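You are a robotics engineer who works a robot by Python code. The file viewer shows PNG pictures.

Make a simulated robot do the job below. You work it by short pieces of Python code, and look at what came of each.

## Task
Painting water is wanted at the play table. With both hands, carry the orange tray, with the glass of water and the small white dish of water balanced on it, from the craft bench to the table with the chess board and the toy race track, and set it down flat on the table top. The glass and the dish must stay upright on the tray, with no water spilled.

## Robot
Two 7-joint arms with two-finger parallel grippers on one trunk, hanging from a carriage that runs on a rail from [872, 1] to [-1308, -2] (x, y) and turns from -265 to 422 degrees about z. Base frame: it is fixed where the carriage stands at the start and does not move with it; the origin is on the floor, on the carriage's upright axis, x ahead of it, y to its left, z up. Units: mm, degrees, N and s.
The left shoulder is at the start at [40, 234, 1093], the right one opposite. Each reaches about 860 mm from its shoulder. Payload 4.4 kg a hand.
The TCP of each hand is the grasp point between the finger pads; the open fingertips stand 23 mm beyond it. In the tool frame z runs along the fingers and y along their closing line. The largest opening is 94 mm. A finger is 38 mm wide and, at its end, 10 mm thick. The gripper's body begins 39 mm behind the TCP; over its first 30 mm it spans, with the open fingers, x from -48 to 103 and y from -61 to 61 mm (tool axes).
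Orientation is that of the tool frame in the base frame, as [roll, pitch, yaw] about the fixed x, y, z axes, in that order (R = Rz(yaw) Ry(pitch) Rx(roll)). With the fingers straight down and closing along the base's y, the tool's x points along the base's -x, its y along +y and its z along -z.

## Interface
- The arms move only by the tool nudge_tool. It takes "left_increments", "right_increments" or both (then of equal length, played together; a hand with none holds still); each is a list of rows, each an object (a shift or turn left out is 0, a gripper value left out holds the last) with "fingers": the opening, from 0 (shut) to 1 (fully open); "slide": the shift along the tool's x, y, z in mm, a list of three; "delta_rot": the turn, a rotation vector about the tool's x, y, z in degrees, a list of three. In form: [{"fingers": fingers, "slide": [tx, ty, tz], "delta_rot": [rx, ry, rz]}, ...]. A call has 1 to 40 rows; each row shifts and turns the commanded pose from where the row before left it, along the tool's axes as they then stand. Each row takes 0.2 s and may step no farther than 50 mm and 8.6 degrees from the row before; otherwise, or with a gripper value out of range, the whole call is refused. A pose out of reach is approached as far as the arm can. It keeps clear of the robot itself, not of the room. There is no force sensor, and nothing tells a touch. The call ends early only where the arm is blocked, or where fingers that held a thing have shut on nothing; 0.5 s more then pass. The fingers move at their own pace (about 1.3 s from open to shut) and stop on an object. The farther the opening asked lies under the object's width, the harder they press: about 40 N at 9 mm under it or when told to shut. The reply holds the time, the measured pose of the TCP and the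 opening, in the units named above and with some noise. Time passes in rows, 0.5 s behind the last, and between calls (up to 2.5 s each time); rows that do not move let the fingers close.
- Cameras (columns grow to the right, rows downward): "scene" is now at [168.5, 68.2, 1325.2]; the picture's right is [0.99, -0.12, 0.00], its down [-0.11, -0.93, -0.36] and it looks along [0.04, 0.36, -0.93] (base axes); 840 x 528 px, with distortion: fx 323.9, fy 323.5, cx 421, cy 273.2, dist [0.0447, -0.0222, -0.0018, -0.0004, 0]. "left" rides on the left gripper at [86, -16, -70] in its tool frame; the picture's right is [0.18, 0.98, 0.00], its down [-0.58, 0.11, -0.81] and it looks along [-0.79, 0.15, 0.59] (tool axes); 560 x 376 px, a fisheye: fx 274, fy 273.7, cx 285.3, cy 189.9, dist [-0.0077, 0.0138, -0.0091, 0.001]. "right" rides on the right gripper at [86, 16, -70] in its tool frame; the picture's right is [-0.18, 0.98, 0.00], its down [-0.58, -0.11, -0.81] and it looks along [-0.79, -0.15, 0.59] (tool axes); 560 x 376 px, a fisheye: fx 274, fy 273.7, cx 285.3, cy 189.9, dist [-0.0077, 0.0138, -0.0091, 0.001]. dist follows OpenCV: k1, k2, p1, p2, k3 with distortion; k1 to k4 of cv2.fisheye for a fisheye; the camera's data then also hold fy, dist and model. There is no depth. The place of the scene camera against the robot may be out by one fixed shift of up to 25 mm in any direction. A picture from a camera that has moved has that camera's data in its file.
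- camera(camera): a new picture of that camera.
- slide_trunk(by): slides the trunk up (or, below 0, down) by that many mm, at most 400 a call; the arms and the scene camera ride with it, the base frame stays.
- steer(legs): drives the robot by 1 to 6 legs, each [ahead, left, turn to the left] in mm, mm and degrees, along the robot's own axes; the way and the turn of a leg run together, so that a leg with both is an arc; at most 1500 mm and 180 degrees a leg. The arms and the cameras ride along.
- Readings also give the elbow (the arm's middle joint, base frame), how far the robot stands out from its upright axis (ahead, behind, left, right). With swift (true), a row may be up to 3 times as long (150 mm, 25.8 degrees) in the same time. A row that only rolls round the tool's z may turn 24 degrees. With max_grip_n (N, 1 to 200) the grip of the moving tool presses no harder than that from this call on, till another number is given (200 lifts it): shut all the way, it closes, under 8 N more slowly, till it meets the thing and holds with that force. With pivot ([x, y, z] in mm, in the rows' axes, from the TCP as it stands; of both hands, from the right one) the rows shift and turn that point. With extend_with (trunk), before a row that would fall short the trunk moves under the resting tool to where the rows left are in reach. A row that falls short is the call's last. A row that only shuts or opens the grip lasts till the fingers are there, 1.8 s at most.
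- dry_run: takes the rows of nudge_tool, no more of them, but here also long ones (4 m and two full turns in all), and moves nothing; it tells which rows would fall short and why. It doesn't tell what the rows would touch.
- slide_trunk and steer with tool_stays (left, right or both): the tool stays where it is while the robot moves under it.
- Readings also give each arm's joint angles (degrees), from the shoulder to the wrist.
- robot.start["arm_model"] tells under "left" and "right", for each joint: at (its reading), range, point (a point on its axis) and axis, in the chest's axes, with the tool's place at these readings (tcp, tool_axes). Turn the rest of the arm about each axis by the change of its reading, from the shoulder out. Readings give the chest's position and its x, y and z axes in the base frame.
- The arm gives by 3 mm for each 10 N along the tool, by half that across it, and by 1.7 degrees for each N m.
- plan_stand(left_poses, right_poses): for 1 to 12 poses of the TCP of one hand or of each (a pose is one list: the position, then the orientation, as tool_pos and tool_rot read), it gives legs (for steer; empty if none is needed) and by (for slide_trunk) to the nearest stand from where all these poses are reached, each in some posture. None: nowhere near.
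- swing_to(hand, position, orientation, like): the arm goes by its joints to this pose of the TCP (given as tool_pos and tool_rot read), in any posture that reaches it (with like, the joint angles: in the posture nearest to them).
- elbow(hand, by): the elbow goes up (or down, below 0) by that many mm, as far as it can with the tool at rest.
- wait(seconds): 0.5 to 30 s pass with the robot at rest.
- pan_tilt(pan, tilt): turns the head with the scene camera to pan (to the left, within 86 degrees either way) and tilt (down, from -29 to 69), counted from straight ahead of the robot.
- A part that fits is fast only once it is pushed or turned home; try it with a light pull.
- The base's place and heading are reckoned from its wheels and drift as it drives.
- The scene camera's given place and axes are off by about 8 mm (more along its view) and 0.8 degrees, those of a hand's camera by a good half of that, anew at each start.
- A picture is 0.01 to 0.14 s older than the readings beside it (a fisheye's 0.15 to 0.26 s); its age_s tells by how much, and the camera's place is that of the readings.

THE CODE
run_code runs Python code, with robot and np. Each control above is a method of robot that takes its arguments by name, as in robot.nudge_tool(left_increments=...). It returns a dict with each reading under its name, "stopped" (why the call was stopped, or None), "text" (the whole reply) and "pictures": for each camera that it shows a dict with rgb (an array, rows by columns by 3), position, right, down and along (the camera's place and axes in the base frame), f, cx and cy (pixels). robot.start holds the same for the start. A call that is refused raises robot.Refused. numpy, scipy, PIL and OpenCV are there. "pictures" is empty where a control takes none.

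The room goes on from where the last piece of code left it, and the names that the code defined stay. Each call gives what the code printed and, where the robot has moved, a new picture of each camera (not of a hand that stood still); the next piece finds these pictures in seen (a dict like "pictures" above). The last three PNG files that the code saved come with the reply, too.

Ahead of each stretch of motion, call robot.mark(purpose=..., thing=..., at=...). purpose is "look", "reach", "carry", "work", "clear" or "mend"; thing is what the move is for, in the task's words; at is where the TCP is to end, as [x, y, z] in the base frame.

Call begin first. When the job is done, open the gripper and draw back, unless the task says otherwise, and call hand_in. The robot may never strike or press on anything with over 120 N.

Request:
begin()

```text
The code runs in /workdir/runs/start0.
time: 0.0
left_tool_pos: [417.1, 165.3, 989.1]
left_tool_rot: [-179.9, 0.0, 180.0]
left_width: 93.9
left_joint angles: [71.8, 39.2, -57.2, 123.7, 89.5, -115.1, 80.3]
left_elbow: [336.5, 449.0, 1014.4]
right_tool_pos: [499.9, -218.5, 1076.5]
right_tool_rot: [-180.0, -0.1, 180.0]
right_width: 94.2
right_joint angles: [88.2, 42.2, -63.2, 103.9, 95.1, -115.2, 62.5]
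right_elbow: [335.6, -463.8, 1095.8]
trunk travel left (down, up): [-230.0, 540.0]
robot x, y, heading: [-2.2, 2.3, 0.2]
stands out: [552.0, 94.0, 530.0, 546.0]
chest position: [0.1, 0.8, 1093.4]
chest axes: [[1.0, 0.0, 0.0], [0.0, 1.0, 0.0], [0.0, 0.0, 1.0]]
head pan, tilt: [82.9, 68.8]
at 0 s; pictures: scene, right, left
```

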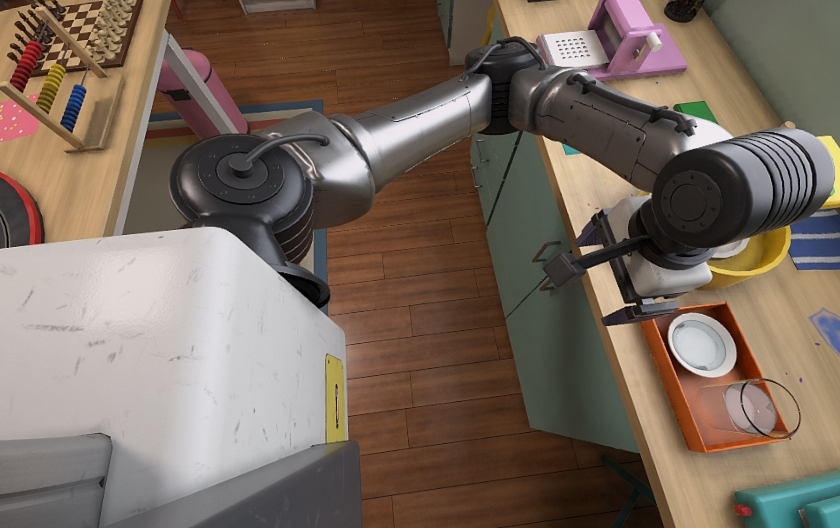

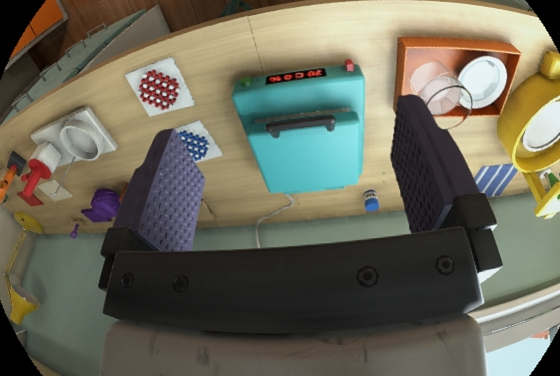

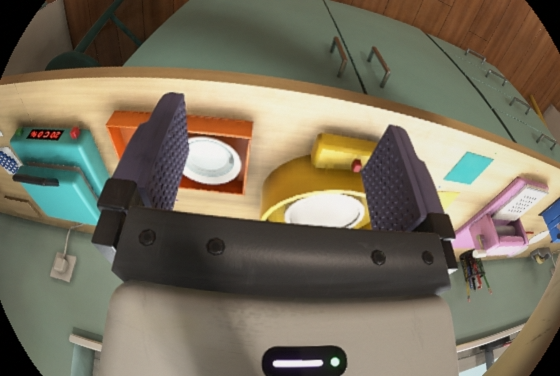

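```python
import json
s=robot.start
print(s.keys())
print(json.dumps(s['arm_model'],default=lambda o:o.tolist() if hasattr(o,'tolist') else str(o)))
for k,p in s['pictures'].items():
    print(k,{a:(b if a!='rgb' else b.shape) for a,b in p.items()})
print([m for m in dir(robot) if not m.startswith('_')])
from PIL import Image
for k,p in s['pictures'].items():
    im=Image.fromarray(p['rgb']); im.resize((im.width*2,im.height*2),Image.LANCZOS).save(f's0_{k}.png')
```

```text
dict_keys(['stopped', 'text', 'time', 'left_tool_pos', 'left_tool_rot', 'left_width', 'left_joint angles', 'left_elbow', 'right_tool_pos', 'right_tool_rot', 'right_width', 'right_joint angles', 'right_elbow', 'trunk travel left (down, up)', 'robot x, y, heading', 'stands out', 'chest position', 'chest axes', 'head pan, tilt', 'pictures', 'arm_model'])
{"left": {"at": [71.8, 39.19, -57.17, 123.69, 89.52, -115.14, 80.32], "range": [[-66.0, 170.0], [-23.0, 147.0], [-147.0, 147.0], [2.0, 144.0], [-164.0, 164.0], [-115.0, 115.0], [-172.0, 172.0]], "point": [[40.0, 161.4, 0.0], [40.0, 234.4, 0.0], [122.7, 305.4, -27.2], [336.8, 450.7, -79.7], [383.5, 362.8, -35.7], [417.2, 165.3, 58.3], [417.2, 165.3, 3.3]], "axis": [[0.0, -1.0, 0.0], [0.3123, 0.0, 0.95], [-0.7362, -0.632, 0.2421], [0.063, -0.4201, -0.9053], [-0.1522, 0.8924, -0.4248], [-0.9858, -0.1681, 0.0001], [0.0001, -0.0001, 1.0]], "slides": [false, false, false, false, false, false, false], "tcp": [417.2, 165.3, -103.7], "tool_axes": [[-1.0, 0.0001, 0.0001], [0.0001, 1.0, 0.0001], [-0.0001, 0.0001, -1.0]]}, "right": {"at": [88.2, 42.16, -63.19, 103.85, 95.07, -115.17, 62.48], "range": [[-66.0, 170.0], [-23.0, 147.0], [-147.0, 147.0], [2.0, 144.0], [-164.0, 164.0], [-115.0, 115.0], [-172.0, 172.0]], "point": [[40.0, -161.4, 0.0], [40.0, -234.3, 0.0],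 [123.2, -309.8, -2.6], [336.6, -465.1, 4.8], [407.2, -396.8, 51.6], [499.7, -219.1, 145.7], [499.7, -219.1, 90.7]], "axis": [[0.0, -1.0, 0.0], [-0.0314, 0.0, -0.9995], [0.7409, -0.6713, -0.0233], [-0.2745, -0.3343, 0.9016], [0.4178, 0.803, 0.425], [0.8869, -0.4619, 0.0008], [0.0006, -0.0006, -1.0]], "slides": [false, false, false, false, false, false, false], "tcp": [499.8, -219.2, -16.3], "tool_axes": [[-1.0, -0.0002, -0.0006], [-0.0002, 1.0, -0.0006], [0.0006, -0.0006, -1.0]]}}
scene {'position': array([ 168.5,   68.2, 1325.2]), 'right': array([ 0.9924, -0.123 ,  0.    ]), 'down': array([-0.1146, -0.925 , -0.3624]), 'along': array([ 0.0446,  0.3596, -0.932 ]), 'f': 323.9, 'cx': 421.0, 'cy': 273.2, 'fy': 323.5, 'dist': array([ 0.0447, -0.0222, -0.0018, -0.0004,  0.    ]), 'model': 'radial', 'age_s': 0.047, 'rgb': (528, 840, 3)}
right {'position': array([ 414.5, -203. , 1146.4]), 'right': array([1.844e-01, 9.828e-01, 2.000e-04]), 'down': array([ 0.5803, -0.109 ,  0.8071]), 'along': array([ 0.7933, -0.1487, -0.5905]), 'f': 274.0, 'cx': 285.3, 'cy': 189.9, 'fy': 273.7, 'dist': array([-0.0077,  0.0138, -0.0091,  0.001 ]), 'model': 'fisheye', 'age_s': 0.167, 'rgb': (376, 560, 3)}
left {'position': array([ 330.5,  150.4, 1059. ]), 'right': array([-1.848e-01,  9.827e-01,  1.000e-04]), 'down': array([0.5804, 0.1091, 0.807 ]), 'along': array([ 0.7931,  0.1492, -0.5905]), 'f': 274.0, 'cx': 285.3, 'cy': 189.9, 'fy': 273.7, 'dist': array([-0.0077,  0.0138, -0.0091,  0.001 ]), 'model': 'fisheye', 'age_s': 0.228, 'rgb': (376, 560, 3)}
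['Refused', 'start']
at 0 s; pictures: s0_scene.png, s0_right.png, s0_left.png
```

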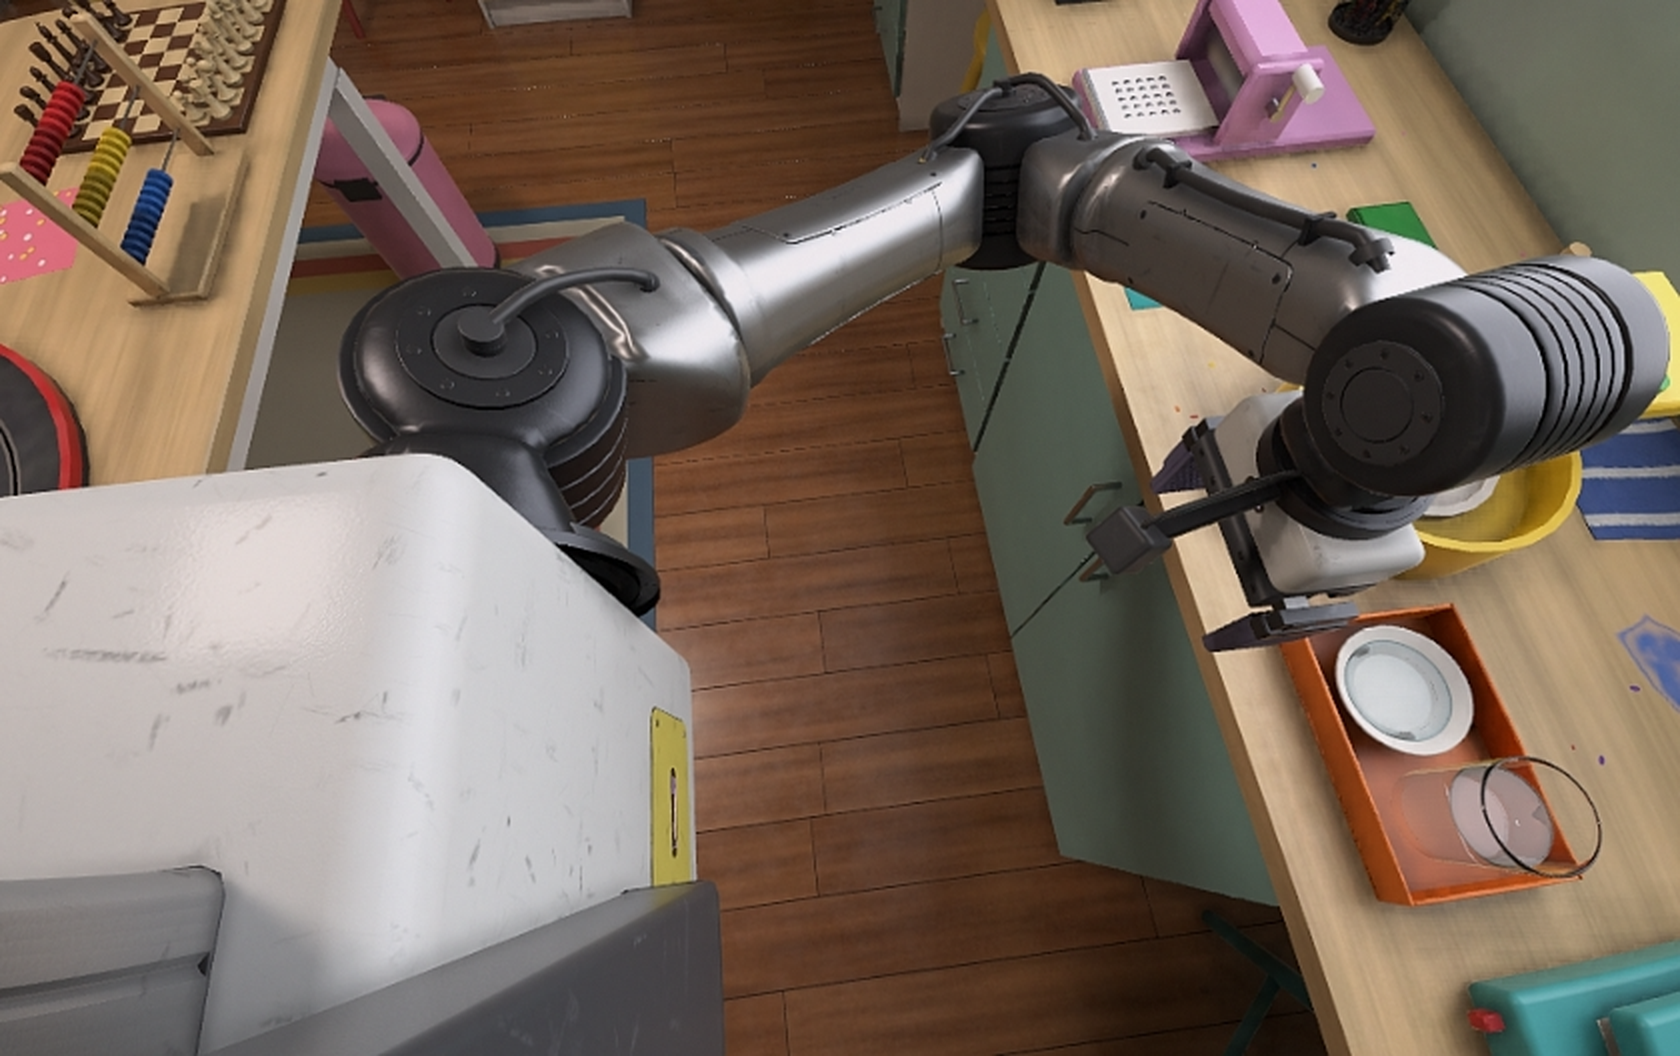

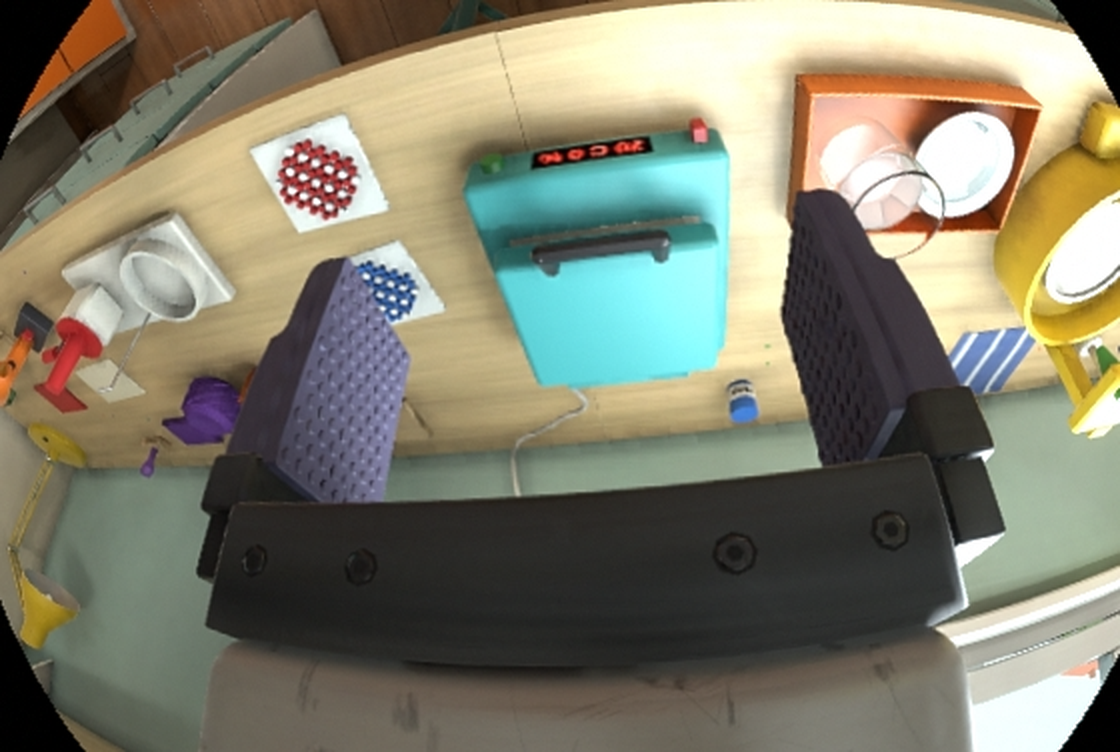

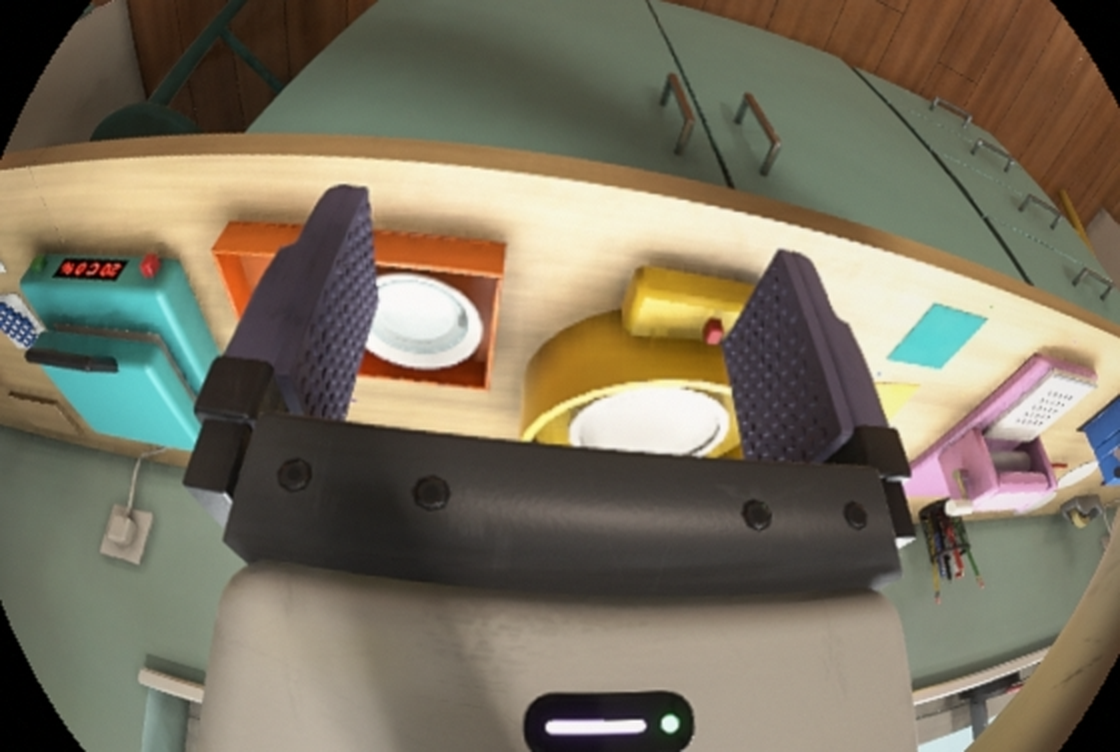

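```python
import cv2
from scipy.spatial.transform import Rotation as Rot
from PIL import Image, ImageDraw
def KD(p):
    return np.array([[p['f'],0,p['cx']],[0,p.get('fy',p['f']),p['cy']],[0,0,1.]]),np.array(p['dist'],float)
def CR(p):
    M=np.array([p['right'],p['down'],p['along']],float).T
    u,_,vt=np.linalg.svd(M); return u@vt
def ray(p,uv):
    K,D=KD(p); a=np.array(uv,float).reshape(1,1,2)
    if p['model']=='fisheye': n=cv2.fisheye.undistortPoints(a,K,D)
    else: n=cv2.undistortPointsIter(a,K,D,None,None,(3,100,1e-9))
    d=CR(p)@np.array([n[0,0,0],n[0,0,1],1.]); return np.array(p['position'],float),d/np.linalg.norm(d)
def proj(p,X):
    K,D=KD(p); X=np.atleast_2d(np.array(X,float)); c=(X-p['position'])@CR(p)
    if p['model']=='fisheye':
        r=np.hypot(c[:,0],c[:,1]); th=np.arctan2(r,c[:,2]); td=th*(1+D[0]*th**2+D[1]*th**4+D[2]*th**6+D[3]*th**8)
        return np.c_[K[0,0]*td*c[:,0]/r+K[0,2],K[1,1]*td*c[:,1]/r+K[1,2]]
    return cv2.projectPoints(c.reshape(-1,1,3),np.zeros(3),np.zeros(3),K,D)[0].reshape(-1,2)
def onz(p,uv,z):
    o,d=ray(p,uv); return o+d*(z-o[2])/d[2]
def tri(*obs):
    A=np.zeros((3,3));b=np.zeros(3);rs=[ray(p,uv) for p,uv in obs]
    for o,d in rs:
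        M=np.eye(3)-np.outer(d,d);A+=M;b+=M@o
    X=np.linalg.solve(A,b)
    return X.round(1),[round(float(np.linalg.norm(np.cross(X-o,d))),1) for o,d in rs]
def crop(p,box,name,sc=6,grid=10,pts=None):
    x0,y0,x1,y1=box
    im=Image.fromarray(p['rgb']).crop(box).resize(((x1-x0)*sc,(y1-y0)*sc),Image.BICUBIC)
    d=ImageDraw.Draw(im)
    if grid:
        for x in range((x0//grid+1)*grid,x1,grid):
            X=(x-x0+.5)*sc; d.line([(X,0),(X,8)],fill=(0,255,255)); d.text((X-8,9),str(x),fill=(0,0,255))
            for y in range((y0//grid+1)*grid,y1,grid):
                Y=(y-y0+.5)*sc; d.ellipse([X-1,Y-1,X+1,Y+1],fill=(0,255,255))
        for y in range((y0//grid+1)*grid,y1,grid):
            Y=(y-y0+.5)*sc; d.text((1,Y-5),str(y),fill=(0,0,255))
    if pts is not None:
        for u,v in pts:
            X=(u-x0+.5)*sc;Y=(v-y0+.5)*sc; d.ellipse([X-2,Y-2,X+2,Y+2],fill=(0,255,0))
    im.save(name)
P0=robot.start['pictures']
crop(P0['scene'],(625,285,815,465),'a.png')
crop(P0['right'],(385,25,535,135),'b.png',sc=8)
crop(P0['left'],(95,95,275,205),'c.png',sc=7)
```

```text
at 0 s; pictures: a.png, b.png, c.png
```

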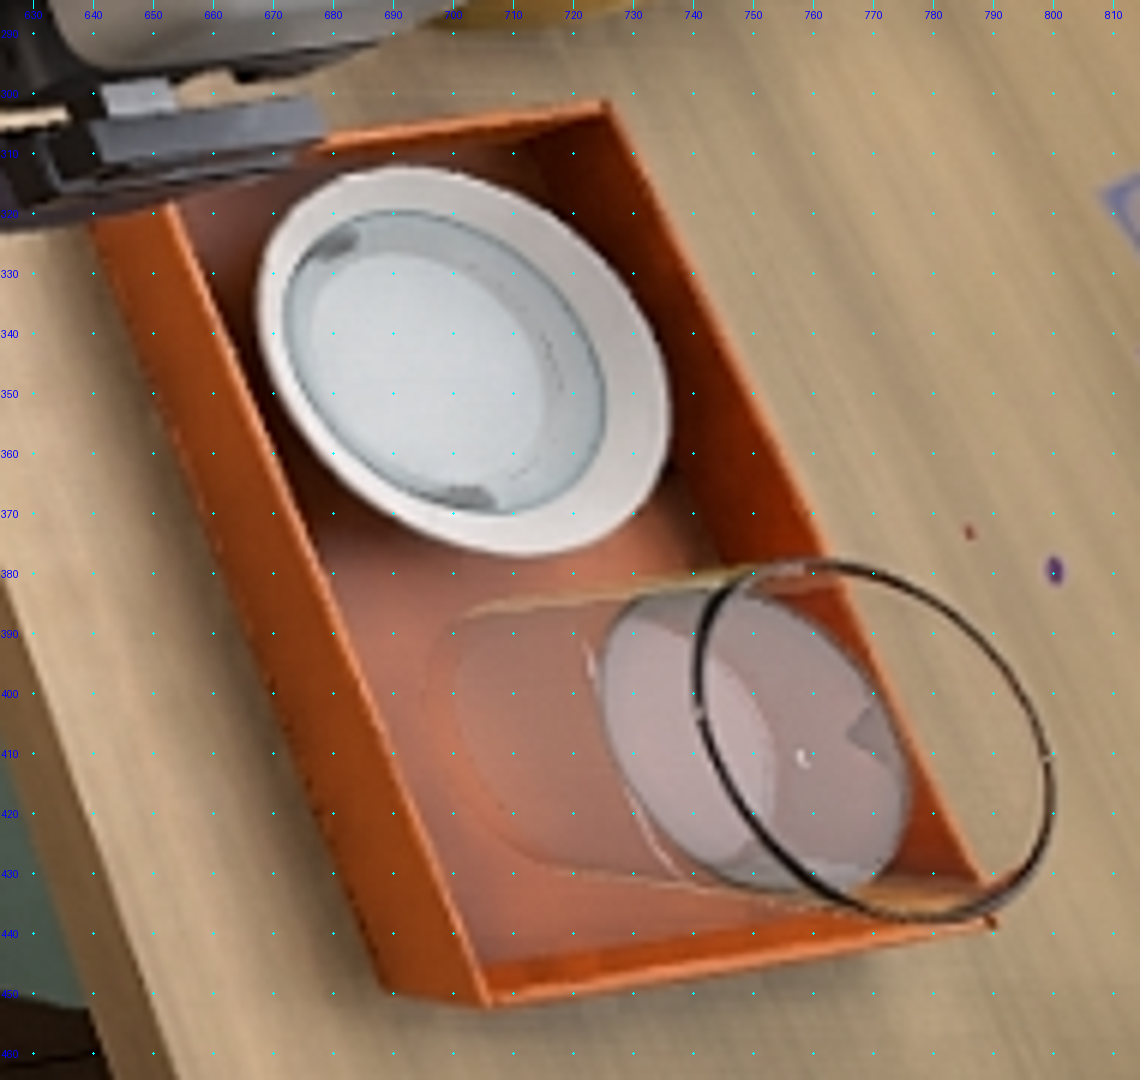

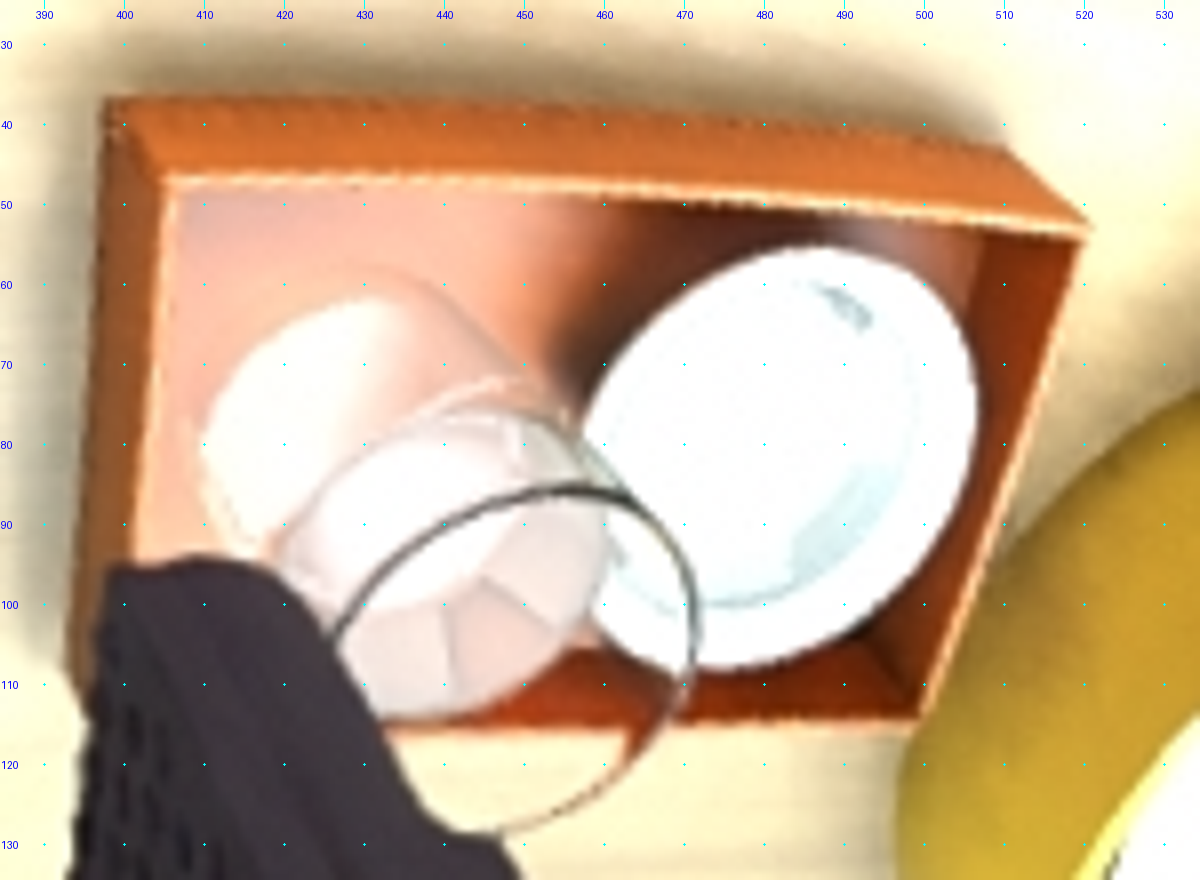

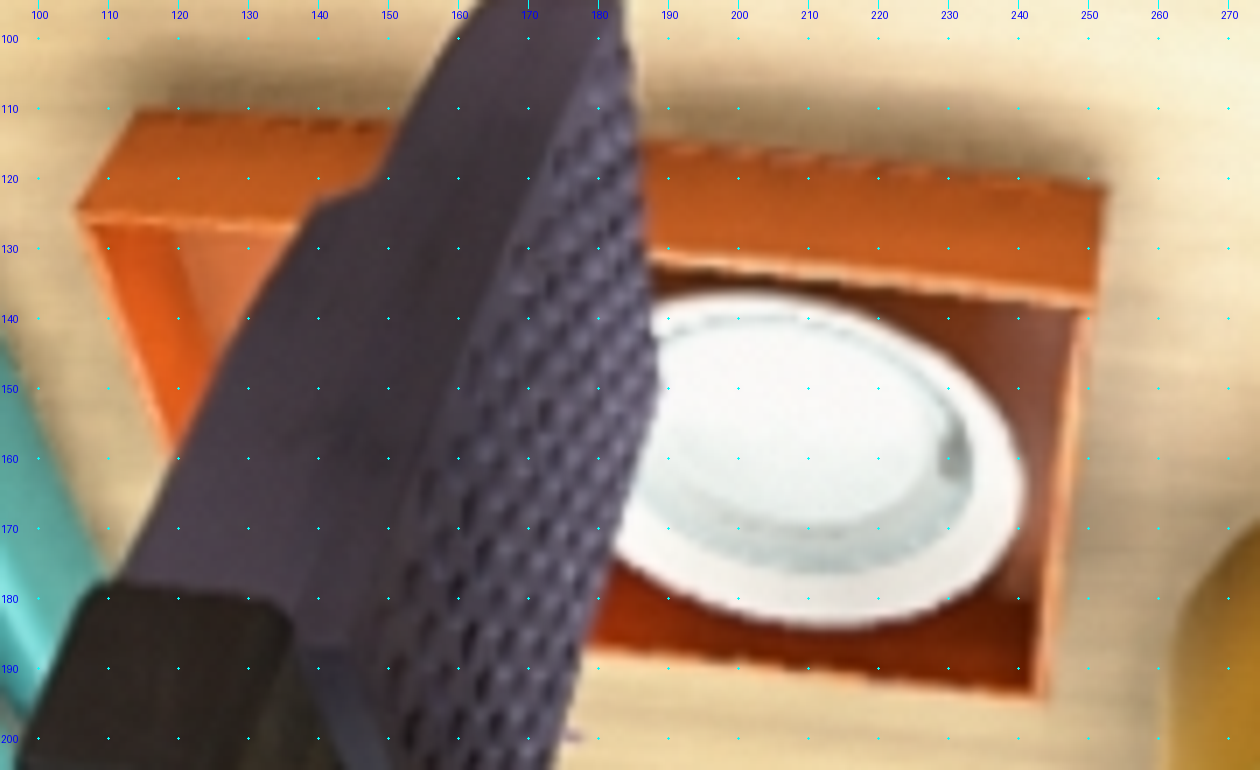

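```python
S,Rr,L=P0['scene'],P0['right'],P0['left']
print('NR top',tri((S,(705.3,452.3)),(Rr,(405,46)),(L,(105.3,125))), tri((Rr,(405,46)),(L,(105.3,125))))
print('NR bot',tri((S,(688,449)),(Rr,(397.7,36.8)),(L,(114,110.3))), tri((Rr,(397.7,36.8)),(L,(114,110.3))))
print('NL top',tri((Rr,(521,52.8)),(L,(251,137))))
print('NL bot',tri((Rr,(510,43)),(L,(252.6,121))))
print('FL top',tri((S,(726,301)),(Rr,(499.5,115.5)),(L,(244,194.8))),tri((Rr,(499.5,115.5)),(L,(244,194.8))))
for z in (790,800,810): print(z,[onz(S,uv,z).round() for uv in [(705.3,452.3),(726,301),(791,439)]])
```

```text
NR top (array([580.1, -59.5, 786.8]), [12.4, 6.4, 7.2]) (array([583. , -63.9, 792.3]), [1.0, 1.0])
NR bot (array([579.4, -59.5, 754. ]), [12.5, 6.3, 7.5]) (array([582., -64., 760.]), [1.1, 1.1])
NL top (array([579.6, 152.2, 797.5]), [3.1, 3.1])
NL bot (array([578.7, 151.5, 765.1]), [2.8, 2.8])
FL top (array([714.1, 156.4, 790.5]), [14.1, 10.6, 5.7]) (array([718.5, 152.6, 795.4]), [4.4, 4.4])
790 [array([565., -50., 790.]), array([697., 161., 790.]), array([698., -51., 790.])]
800 [array([558., -48., 800.]), array([687., 159., 800.]), array([689., -49., 800.])]
810 [array([550., -46., 810.]), array([677., 157., 810.]), array([679., -47., 810.])]
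at 0 s; pictures: none, as the robot has not moved
```

```python
for z in (600,700,760,850): print(z,[onz(S,uv,z).round() for uv in [(165,2),(104,232),(120,66),(44,230),(0,170),(103,149)]])
print('bench edge',[onz(S,uv,762).round() for uv in [(671,527),(501,10)]])
print('floor',[onz(S,uv,0).round() for uv in [(531,428),(322,100),(240,135)]])
crop(S,(0,0,280,260),'a.png',sc=4,grid=20)
```

```text
600 [array([-546., 1446.,  600.]), array([-559.,  551.,  600.]), array([-636., 1144.,  600.]), array([-708.,  575.,  600.]), array([-888.,  782.,  600.]), array([-617.,  816.,  600.])]
700 [array([-447., 1256.,  700.]), array([-458.,  484.,  700.]), array([-525.,  995.,  700.]), array([-587.,  505.,  700.]), array([-742.,  683.,  700.]), array([-509.,  713.,  700.])]
760 [array([-388., 1142.,  760.]), array([-398.,  444.,  760.]), array([-459.,  906.,  760.]), array([-515.,  463.,  760.]), array([-655.,  624.,  760.]), array([-444.,  651.,  760.])]
850 [array([-300.,  971.,  850.]), array([-308.,  384.,  850.]), array([-359.,  773.,  850.]), array([-406.,  400.,  850.]), array([-524.,  536.,  850.]), array([-346.,  559.,  850.])]
bench edge [array([ 498., -140.,  762.]), array([497., 999., 762.])]
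floor [array([557., -76.,  -0.]), array([-178., 1648.,    0.]), array([-599., 1451.,    0.])]
at 0 s; pictures: a.png
```

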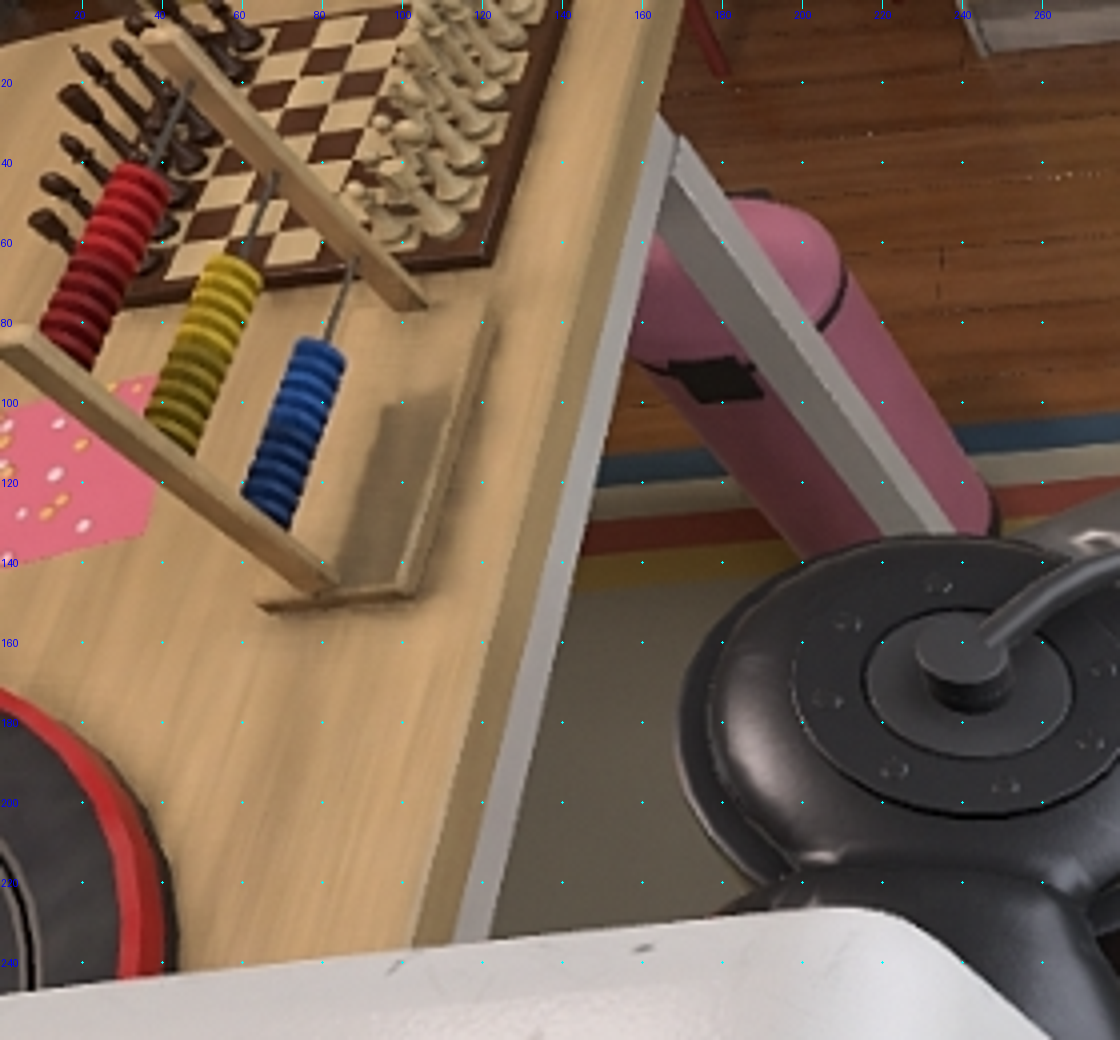

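```python
robot.mark(purpose="look",thing="orange tray",at=[417,165,989])
r=robot.pan_tilt(pan=0,tilt=50)
print(r['text'])
P1=r['pictures']; print(P1.keys())
S1=P1['scene'] if 'scene' in P1 else robot.camera(camera='scene')['pictures']['scene']
print({a:b for a,b in S1.items() if a!='rgb'})
crop(S1,(270,170,530,350),'a.png',sc=5)
```

```text
time: 2.0
left_tool_pos: [417.0, 165.3, 989.1]
left_tool_rot: [-179.9, 0.0, 180.0]
left_width: 93.9
left_joint angles: [71.8, 39.2, -57.2, 123.7, 89.5, -115.1, 80.3]
left_elbow: [336.5, 449.0, 1014.4]
right_tool_pos: [499.9, -218.5, 1076.5]
right_tool_rot: [-180.0, -0.1, 180.0]
right_width: 94.2
right_joint angles: [88.2, 42.2, -63.2, 103.9, 95.1, -115.2, 62.5]
right_elbow: [335.6, -463.8, 1095.8]
trunk travel left (down, up): [-230.0, 540.0]
robot x, y, heading: [-2.2, 2.3, 0.2]
stands out: [552.0, 94.0, 530.0, 546.0]
chest position: [0.1, 0.8, 1093.4]
chest axes: [[1.0, 0.0, 0.0], [0.0, 1.0, 0.0], [0.0, 0.0, 1.0]]
head pan, tilt: [0.0, 50.0]
dict_keys([])
{'position': array([ 2.5980e+02, -1.0000e-01,  1.3529e+03]), 'right': array([-3.e-04, -1.e+00,  0.e+00]), 'down': array([-7.666e-01,  3.000e-04, -6.421e-01]), 'along': array([ 6.421e-01, -2.000e-04, -7.666e-01]), 'f': 323.9, 'cx': 421.0, 'cy': 273.2, 'fy': 323.5, 'dist': array([ 0.0447, -0.0222, -0.0018, -0.0004,  0.    ]), 'model': 'radial', 'age_s': 0.042}
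at 2 s; pictures: scene, a.png
```

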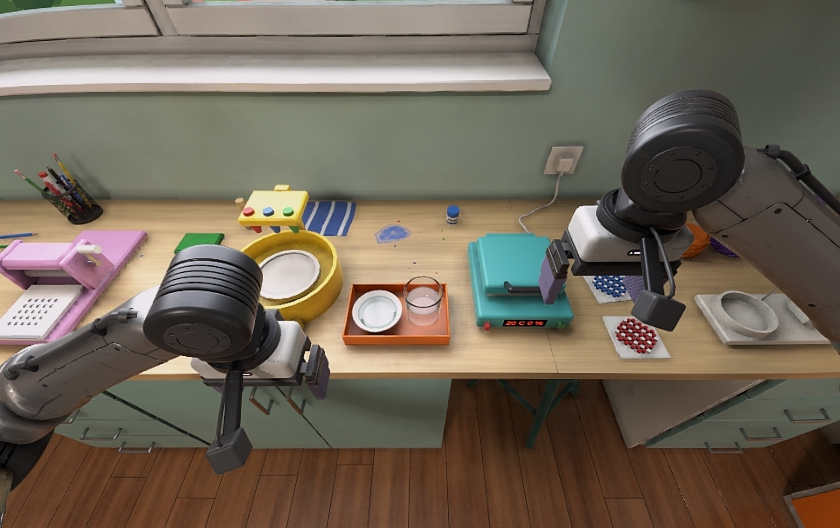

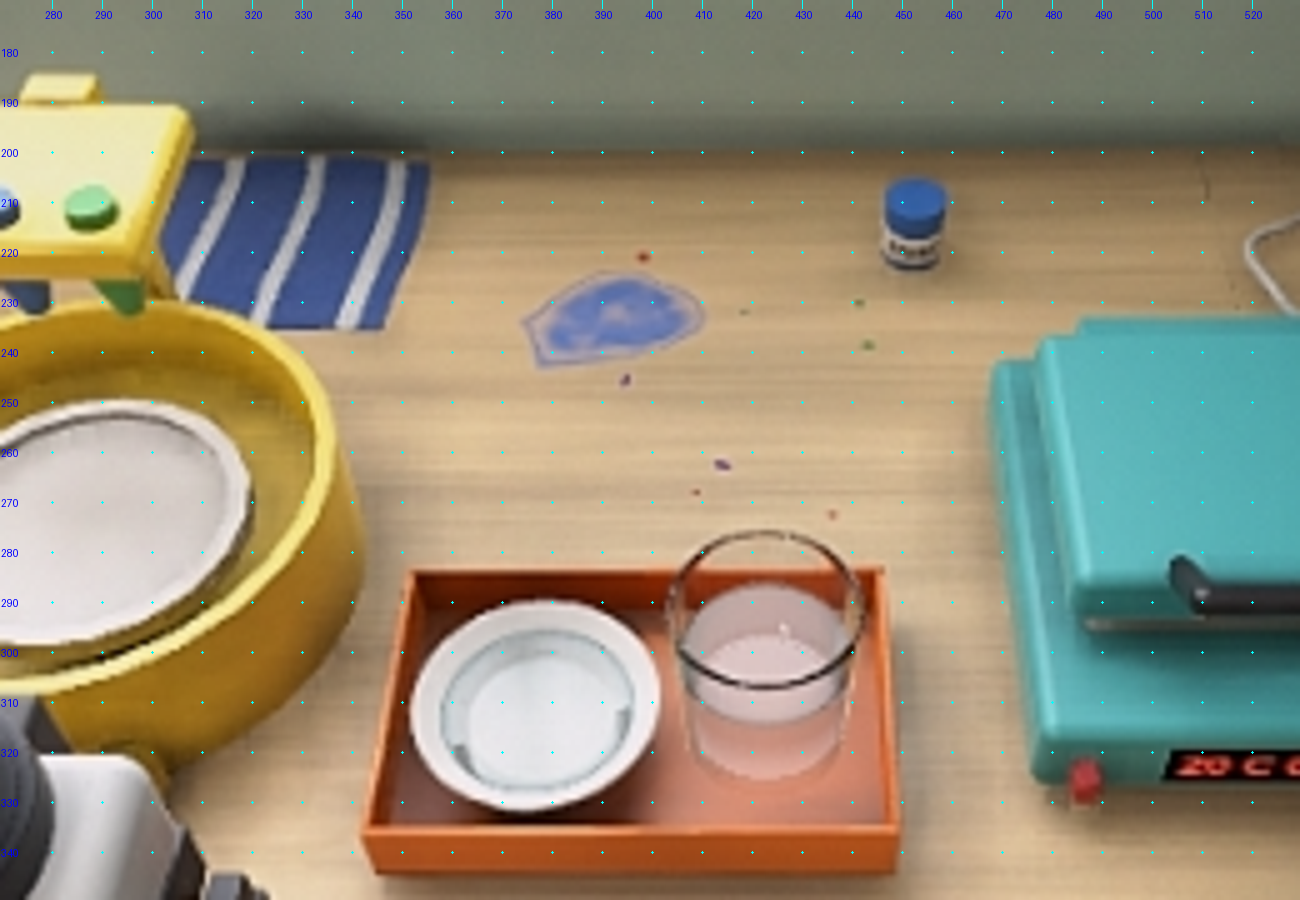

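```python
def avg(cam,n=6):
    ps=[robot.camera(camera=cam)['pictures'][cam] for _ in range(n)]
    p=dict(ps[-1]); p['rgb']=np.mean([q['rgb'].astype(float) for q in ps],0).round().astype(np.uint8); return p
S1=avg('scene')
crop(S1,(335,268,460,352),'a.png',sc=11,grid=5)
```

```text
at 2 s; pictures: a.png
```

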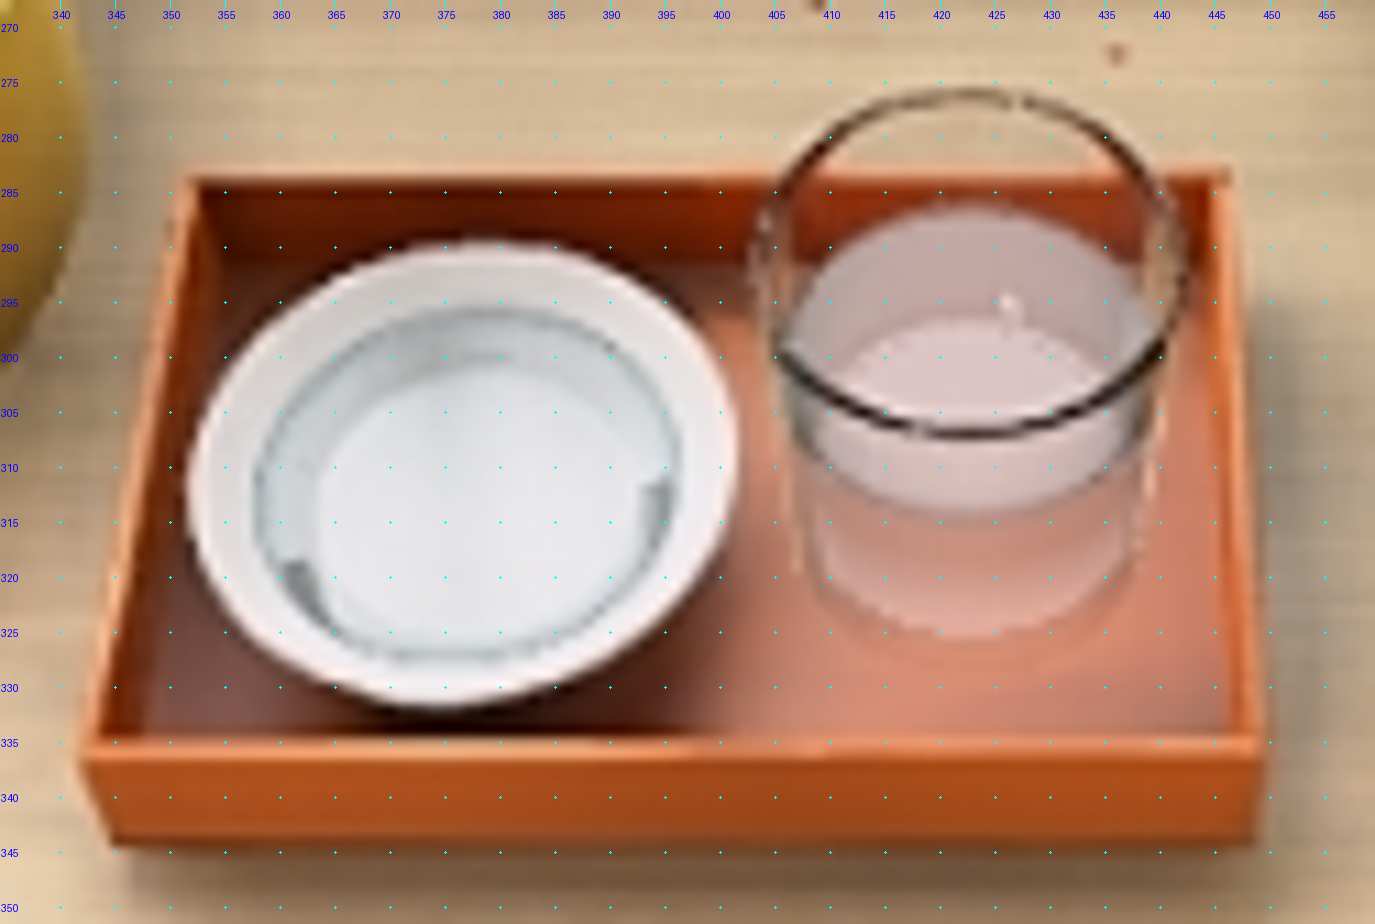

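```python
from scipy.optimize import least_squares
def corr(p,e,shift=None):
    q=dict(p); M=CR(p)
    q['position']=np.array(p['position'],float)+M@e[:3]+(0 if shift is None else shift)
    M2=M@Rot.from_rotvec(np.radians(e[3:6])).as_matrix()
    q['right'],q['down'],q['along']=M2.T; return q
views={'S0':(S,'scene'),'S1':(S1,'scene'),'R0':(Rr,'right'),'L0':(L,'left')}
corn={'S0':{'NRt':(705.3,452.3),'NRb':(688,449),'FLt':(726,301),'FRt':(791,439)},
'S1':{'NLt':(341.7,336.3),'NRt':(449.5,336.3),'FLt':(351,282.7),'FRt':(446.3,282.7),'NLb':(344.7,344.3),'NRb':(448.4,344.3)},
'R0':{'NRt':(405,46),'NRb':(397.7,36.8),'NLt':(521,52.8),'NLb':(510,43),'FLt':(499.5,115.5)},
'L0':{'NRt':(105.3,125),'NRb':(114,110.3),'NLt':(251,137),'NLb':(252.6,121),'FLt':(244,194.8)}}
circ={'dish':{'S1':[(351.5,311.5),(401.5,308),(379,289.2),(374,331.7)],'S0':[(667.3,334),(692,312),(736.3,353),(712,377)],'R0':[(487,55.2),(506.6,75),(475,107.8)],'L0':[(202,136.3),(241,164),(214,184.3)]},
'glass':{'S1':[(422.5,276.2),(423,307),(403.5,291),(441.8,291)],'S0':[(741,397),(762,378.5),(799.7,417),(781,437.3)],'R0':[(456,85.7),(471.3,103),(447,128.7),(428,101.5)]}}
def tcorner(t,n):
    cx,cy,yaw,lx,ly,z0,h=t
    v=np.array([(-1 if n[0]=='N' else 1)*lx/2,(1 if n[1]=='L' else -1)*ly/2,0])
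    return Rot.from_euler('z',yaw,degrees=True).apply(v)+[cx,cy,z0+(h if n[2]=='t' else 0)]
def cam(x,p,kind):
    if kind=='scene': return corr(p,x[15:21],x[21:24])
    return corr(p,x[24:30] if kind=='left' else x[30:36])
def res(x):
    out=[]; C={k:cam(x,*v) for k,v in views.items()}
    for k,c in corn.items():
        for n,uv in c.items(): out+=list((proj(C[k],tcorner(x[:7],n))[0]-uv)/0.5)
    for nm,i in (('dish',7),('glass',11)):
        c=x[i:i+4]
        for k,pts in circ[nm].items():
            for uv in pts: out.append((np.linalg.norm(onz(C[k],uv,c[2])[:2]-c[:2])-c[3])/0.8)
    out+=list(x[15:21]/[4,4,7,.5,.5,.5])+list(x[21:24]/12)+list(x[24:30]/[2.5,2.5,4,.3,.3,.3])+list(x[30:36]/[2.5,2.5,4,.3,.3,.3])
    return np.array(out)
x0=np.r_[650,44,0,137,216,762,32, 650,90,795,52, 650,-5,850,38, np.zeros(21)]
f=least_squares(res,x0); X=f.x; sd=np.sqrt(np.diag(np.linalg.inv(f.jac.T@f.jac)))
np.set_printoptions(suppress=True,precision=2,linewidth=150)
print(X[:7],sd[:7]);print(X[7:11],X[11:15]);print(X[15:24],X[24:30],X[30:]);print(f.cost,f.fun.round(1))
```

```text
[650.81  41.73   0.02 137.74 218.5  758.49  33.98] [4.61 2.34 0.24 1.74 2.48 5.13 0.76]
[650.54  86.91 787.05  54.6 ] [651.33 -13.28 853.05  38.93]
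[  1.99   1.32  -9.15   0.23  -0.29   0.07   3.61 -11.05  16.68] [ 0.49  2.   -4.04  0.01 -0.06  0.15] [ 0.01 -2.63  4.99  0.16 -0.08 -0.3 ]
16.030234958337637 [-0.3 -0.2  0.2  0.5  1.1  0.5 -0.8 -1.3 -0.6  0.3  0.2 -0.2  0.2  0.7 -0.1  0.4 -0.4  0.3  0.4 -0.1  0.2  0.2 -0.5  0.3 -0.1 -0.2 -0.5  0.3  0.1
 -0.3 -0.9 -0.3  0.2 -0.1 -0.3  0.2  0.6  0.2  0.2  0.7 -0.8 -0.7  0.9  0.4  0.1 -0.3 -0.4 -0.7  0.2 -0.3 -0.2  0.9 -0.3  1.1 -0.8  0.6 -0.2 -0.5
  0.1 -0.6  0.7 -1.   0.8 -0.7  1.5  0.   0.5  0.3 -1.3  0.5 -0.6  0.1  0.3 -0.9  1.4  0.2  0.8 -1.   0.  -0.2  0.5  0.  -1.1  1.2  0.5 -0.3 -1. ]
at 2 s; pictures: none, as the robot has not moved
```

```python
def pose(r,h): return np.array(r[h+'_tool_pos'],float),Rot.from_euler('xyz',r[h+'_tool_rot'],degrees=True)
C1=cam(X,S1,'scene')
def fingerpts(r,h):
    p,R=pose(r,h); w=r[h+'_width']/2
    return p+R.apply([[x,s*w,z] for s in(-1,1) for x in(-19,0,19) for z in (23,0,-39)])
crop(S1,(525,185,700,340),'a.png',sc=7,grid=10,pts=proj(C1,fingerpts(r,'right')))
crop(S1,(180,300,345,480),'b.png',sc=6,grid=10,pts=proj(C1,fingerpts(r,'left')))
Ra=avg('right');La=avg('left')
crop(Ra,(80,80,520,376),'c.png',sc=3,grid=20,pts=proj(Ra,fingerpts(r,'right')))
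```

```text
at 2 s; pictures: a.png, b.png, c.png
```

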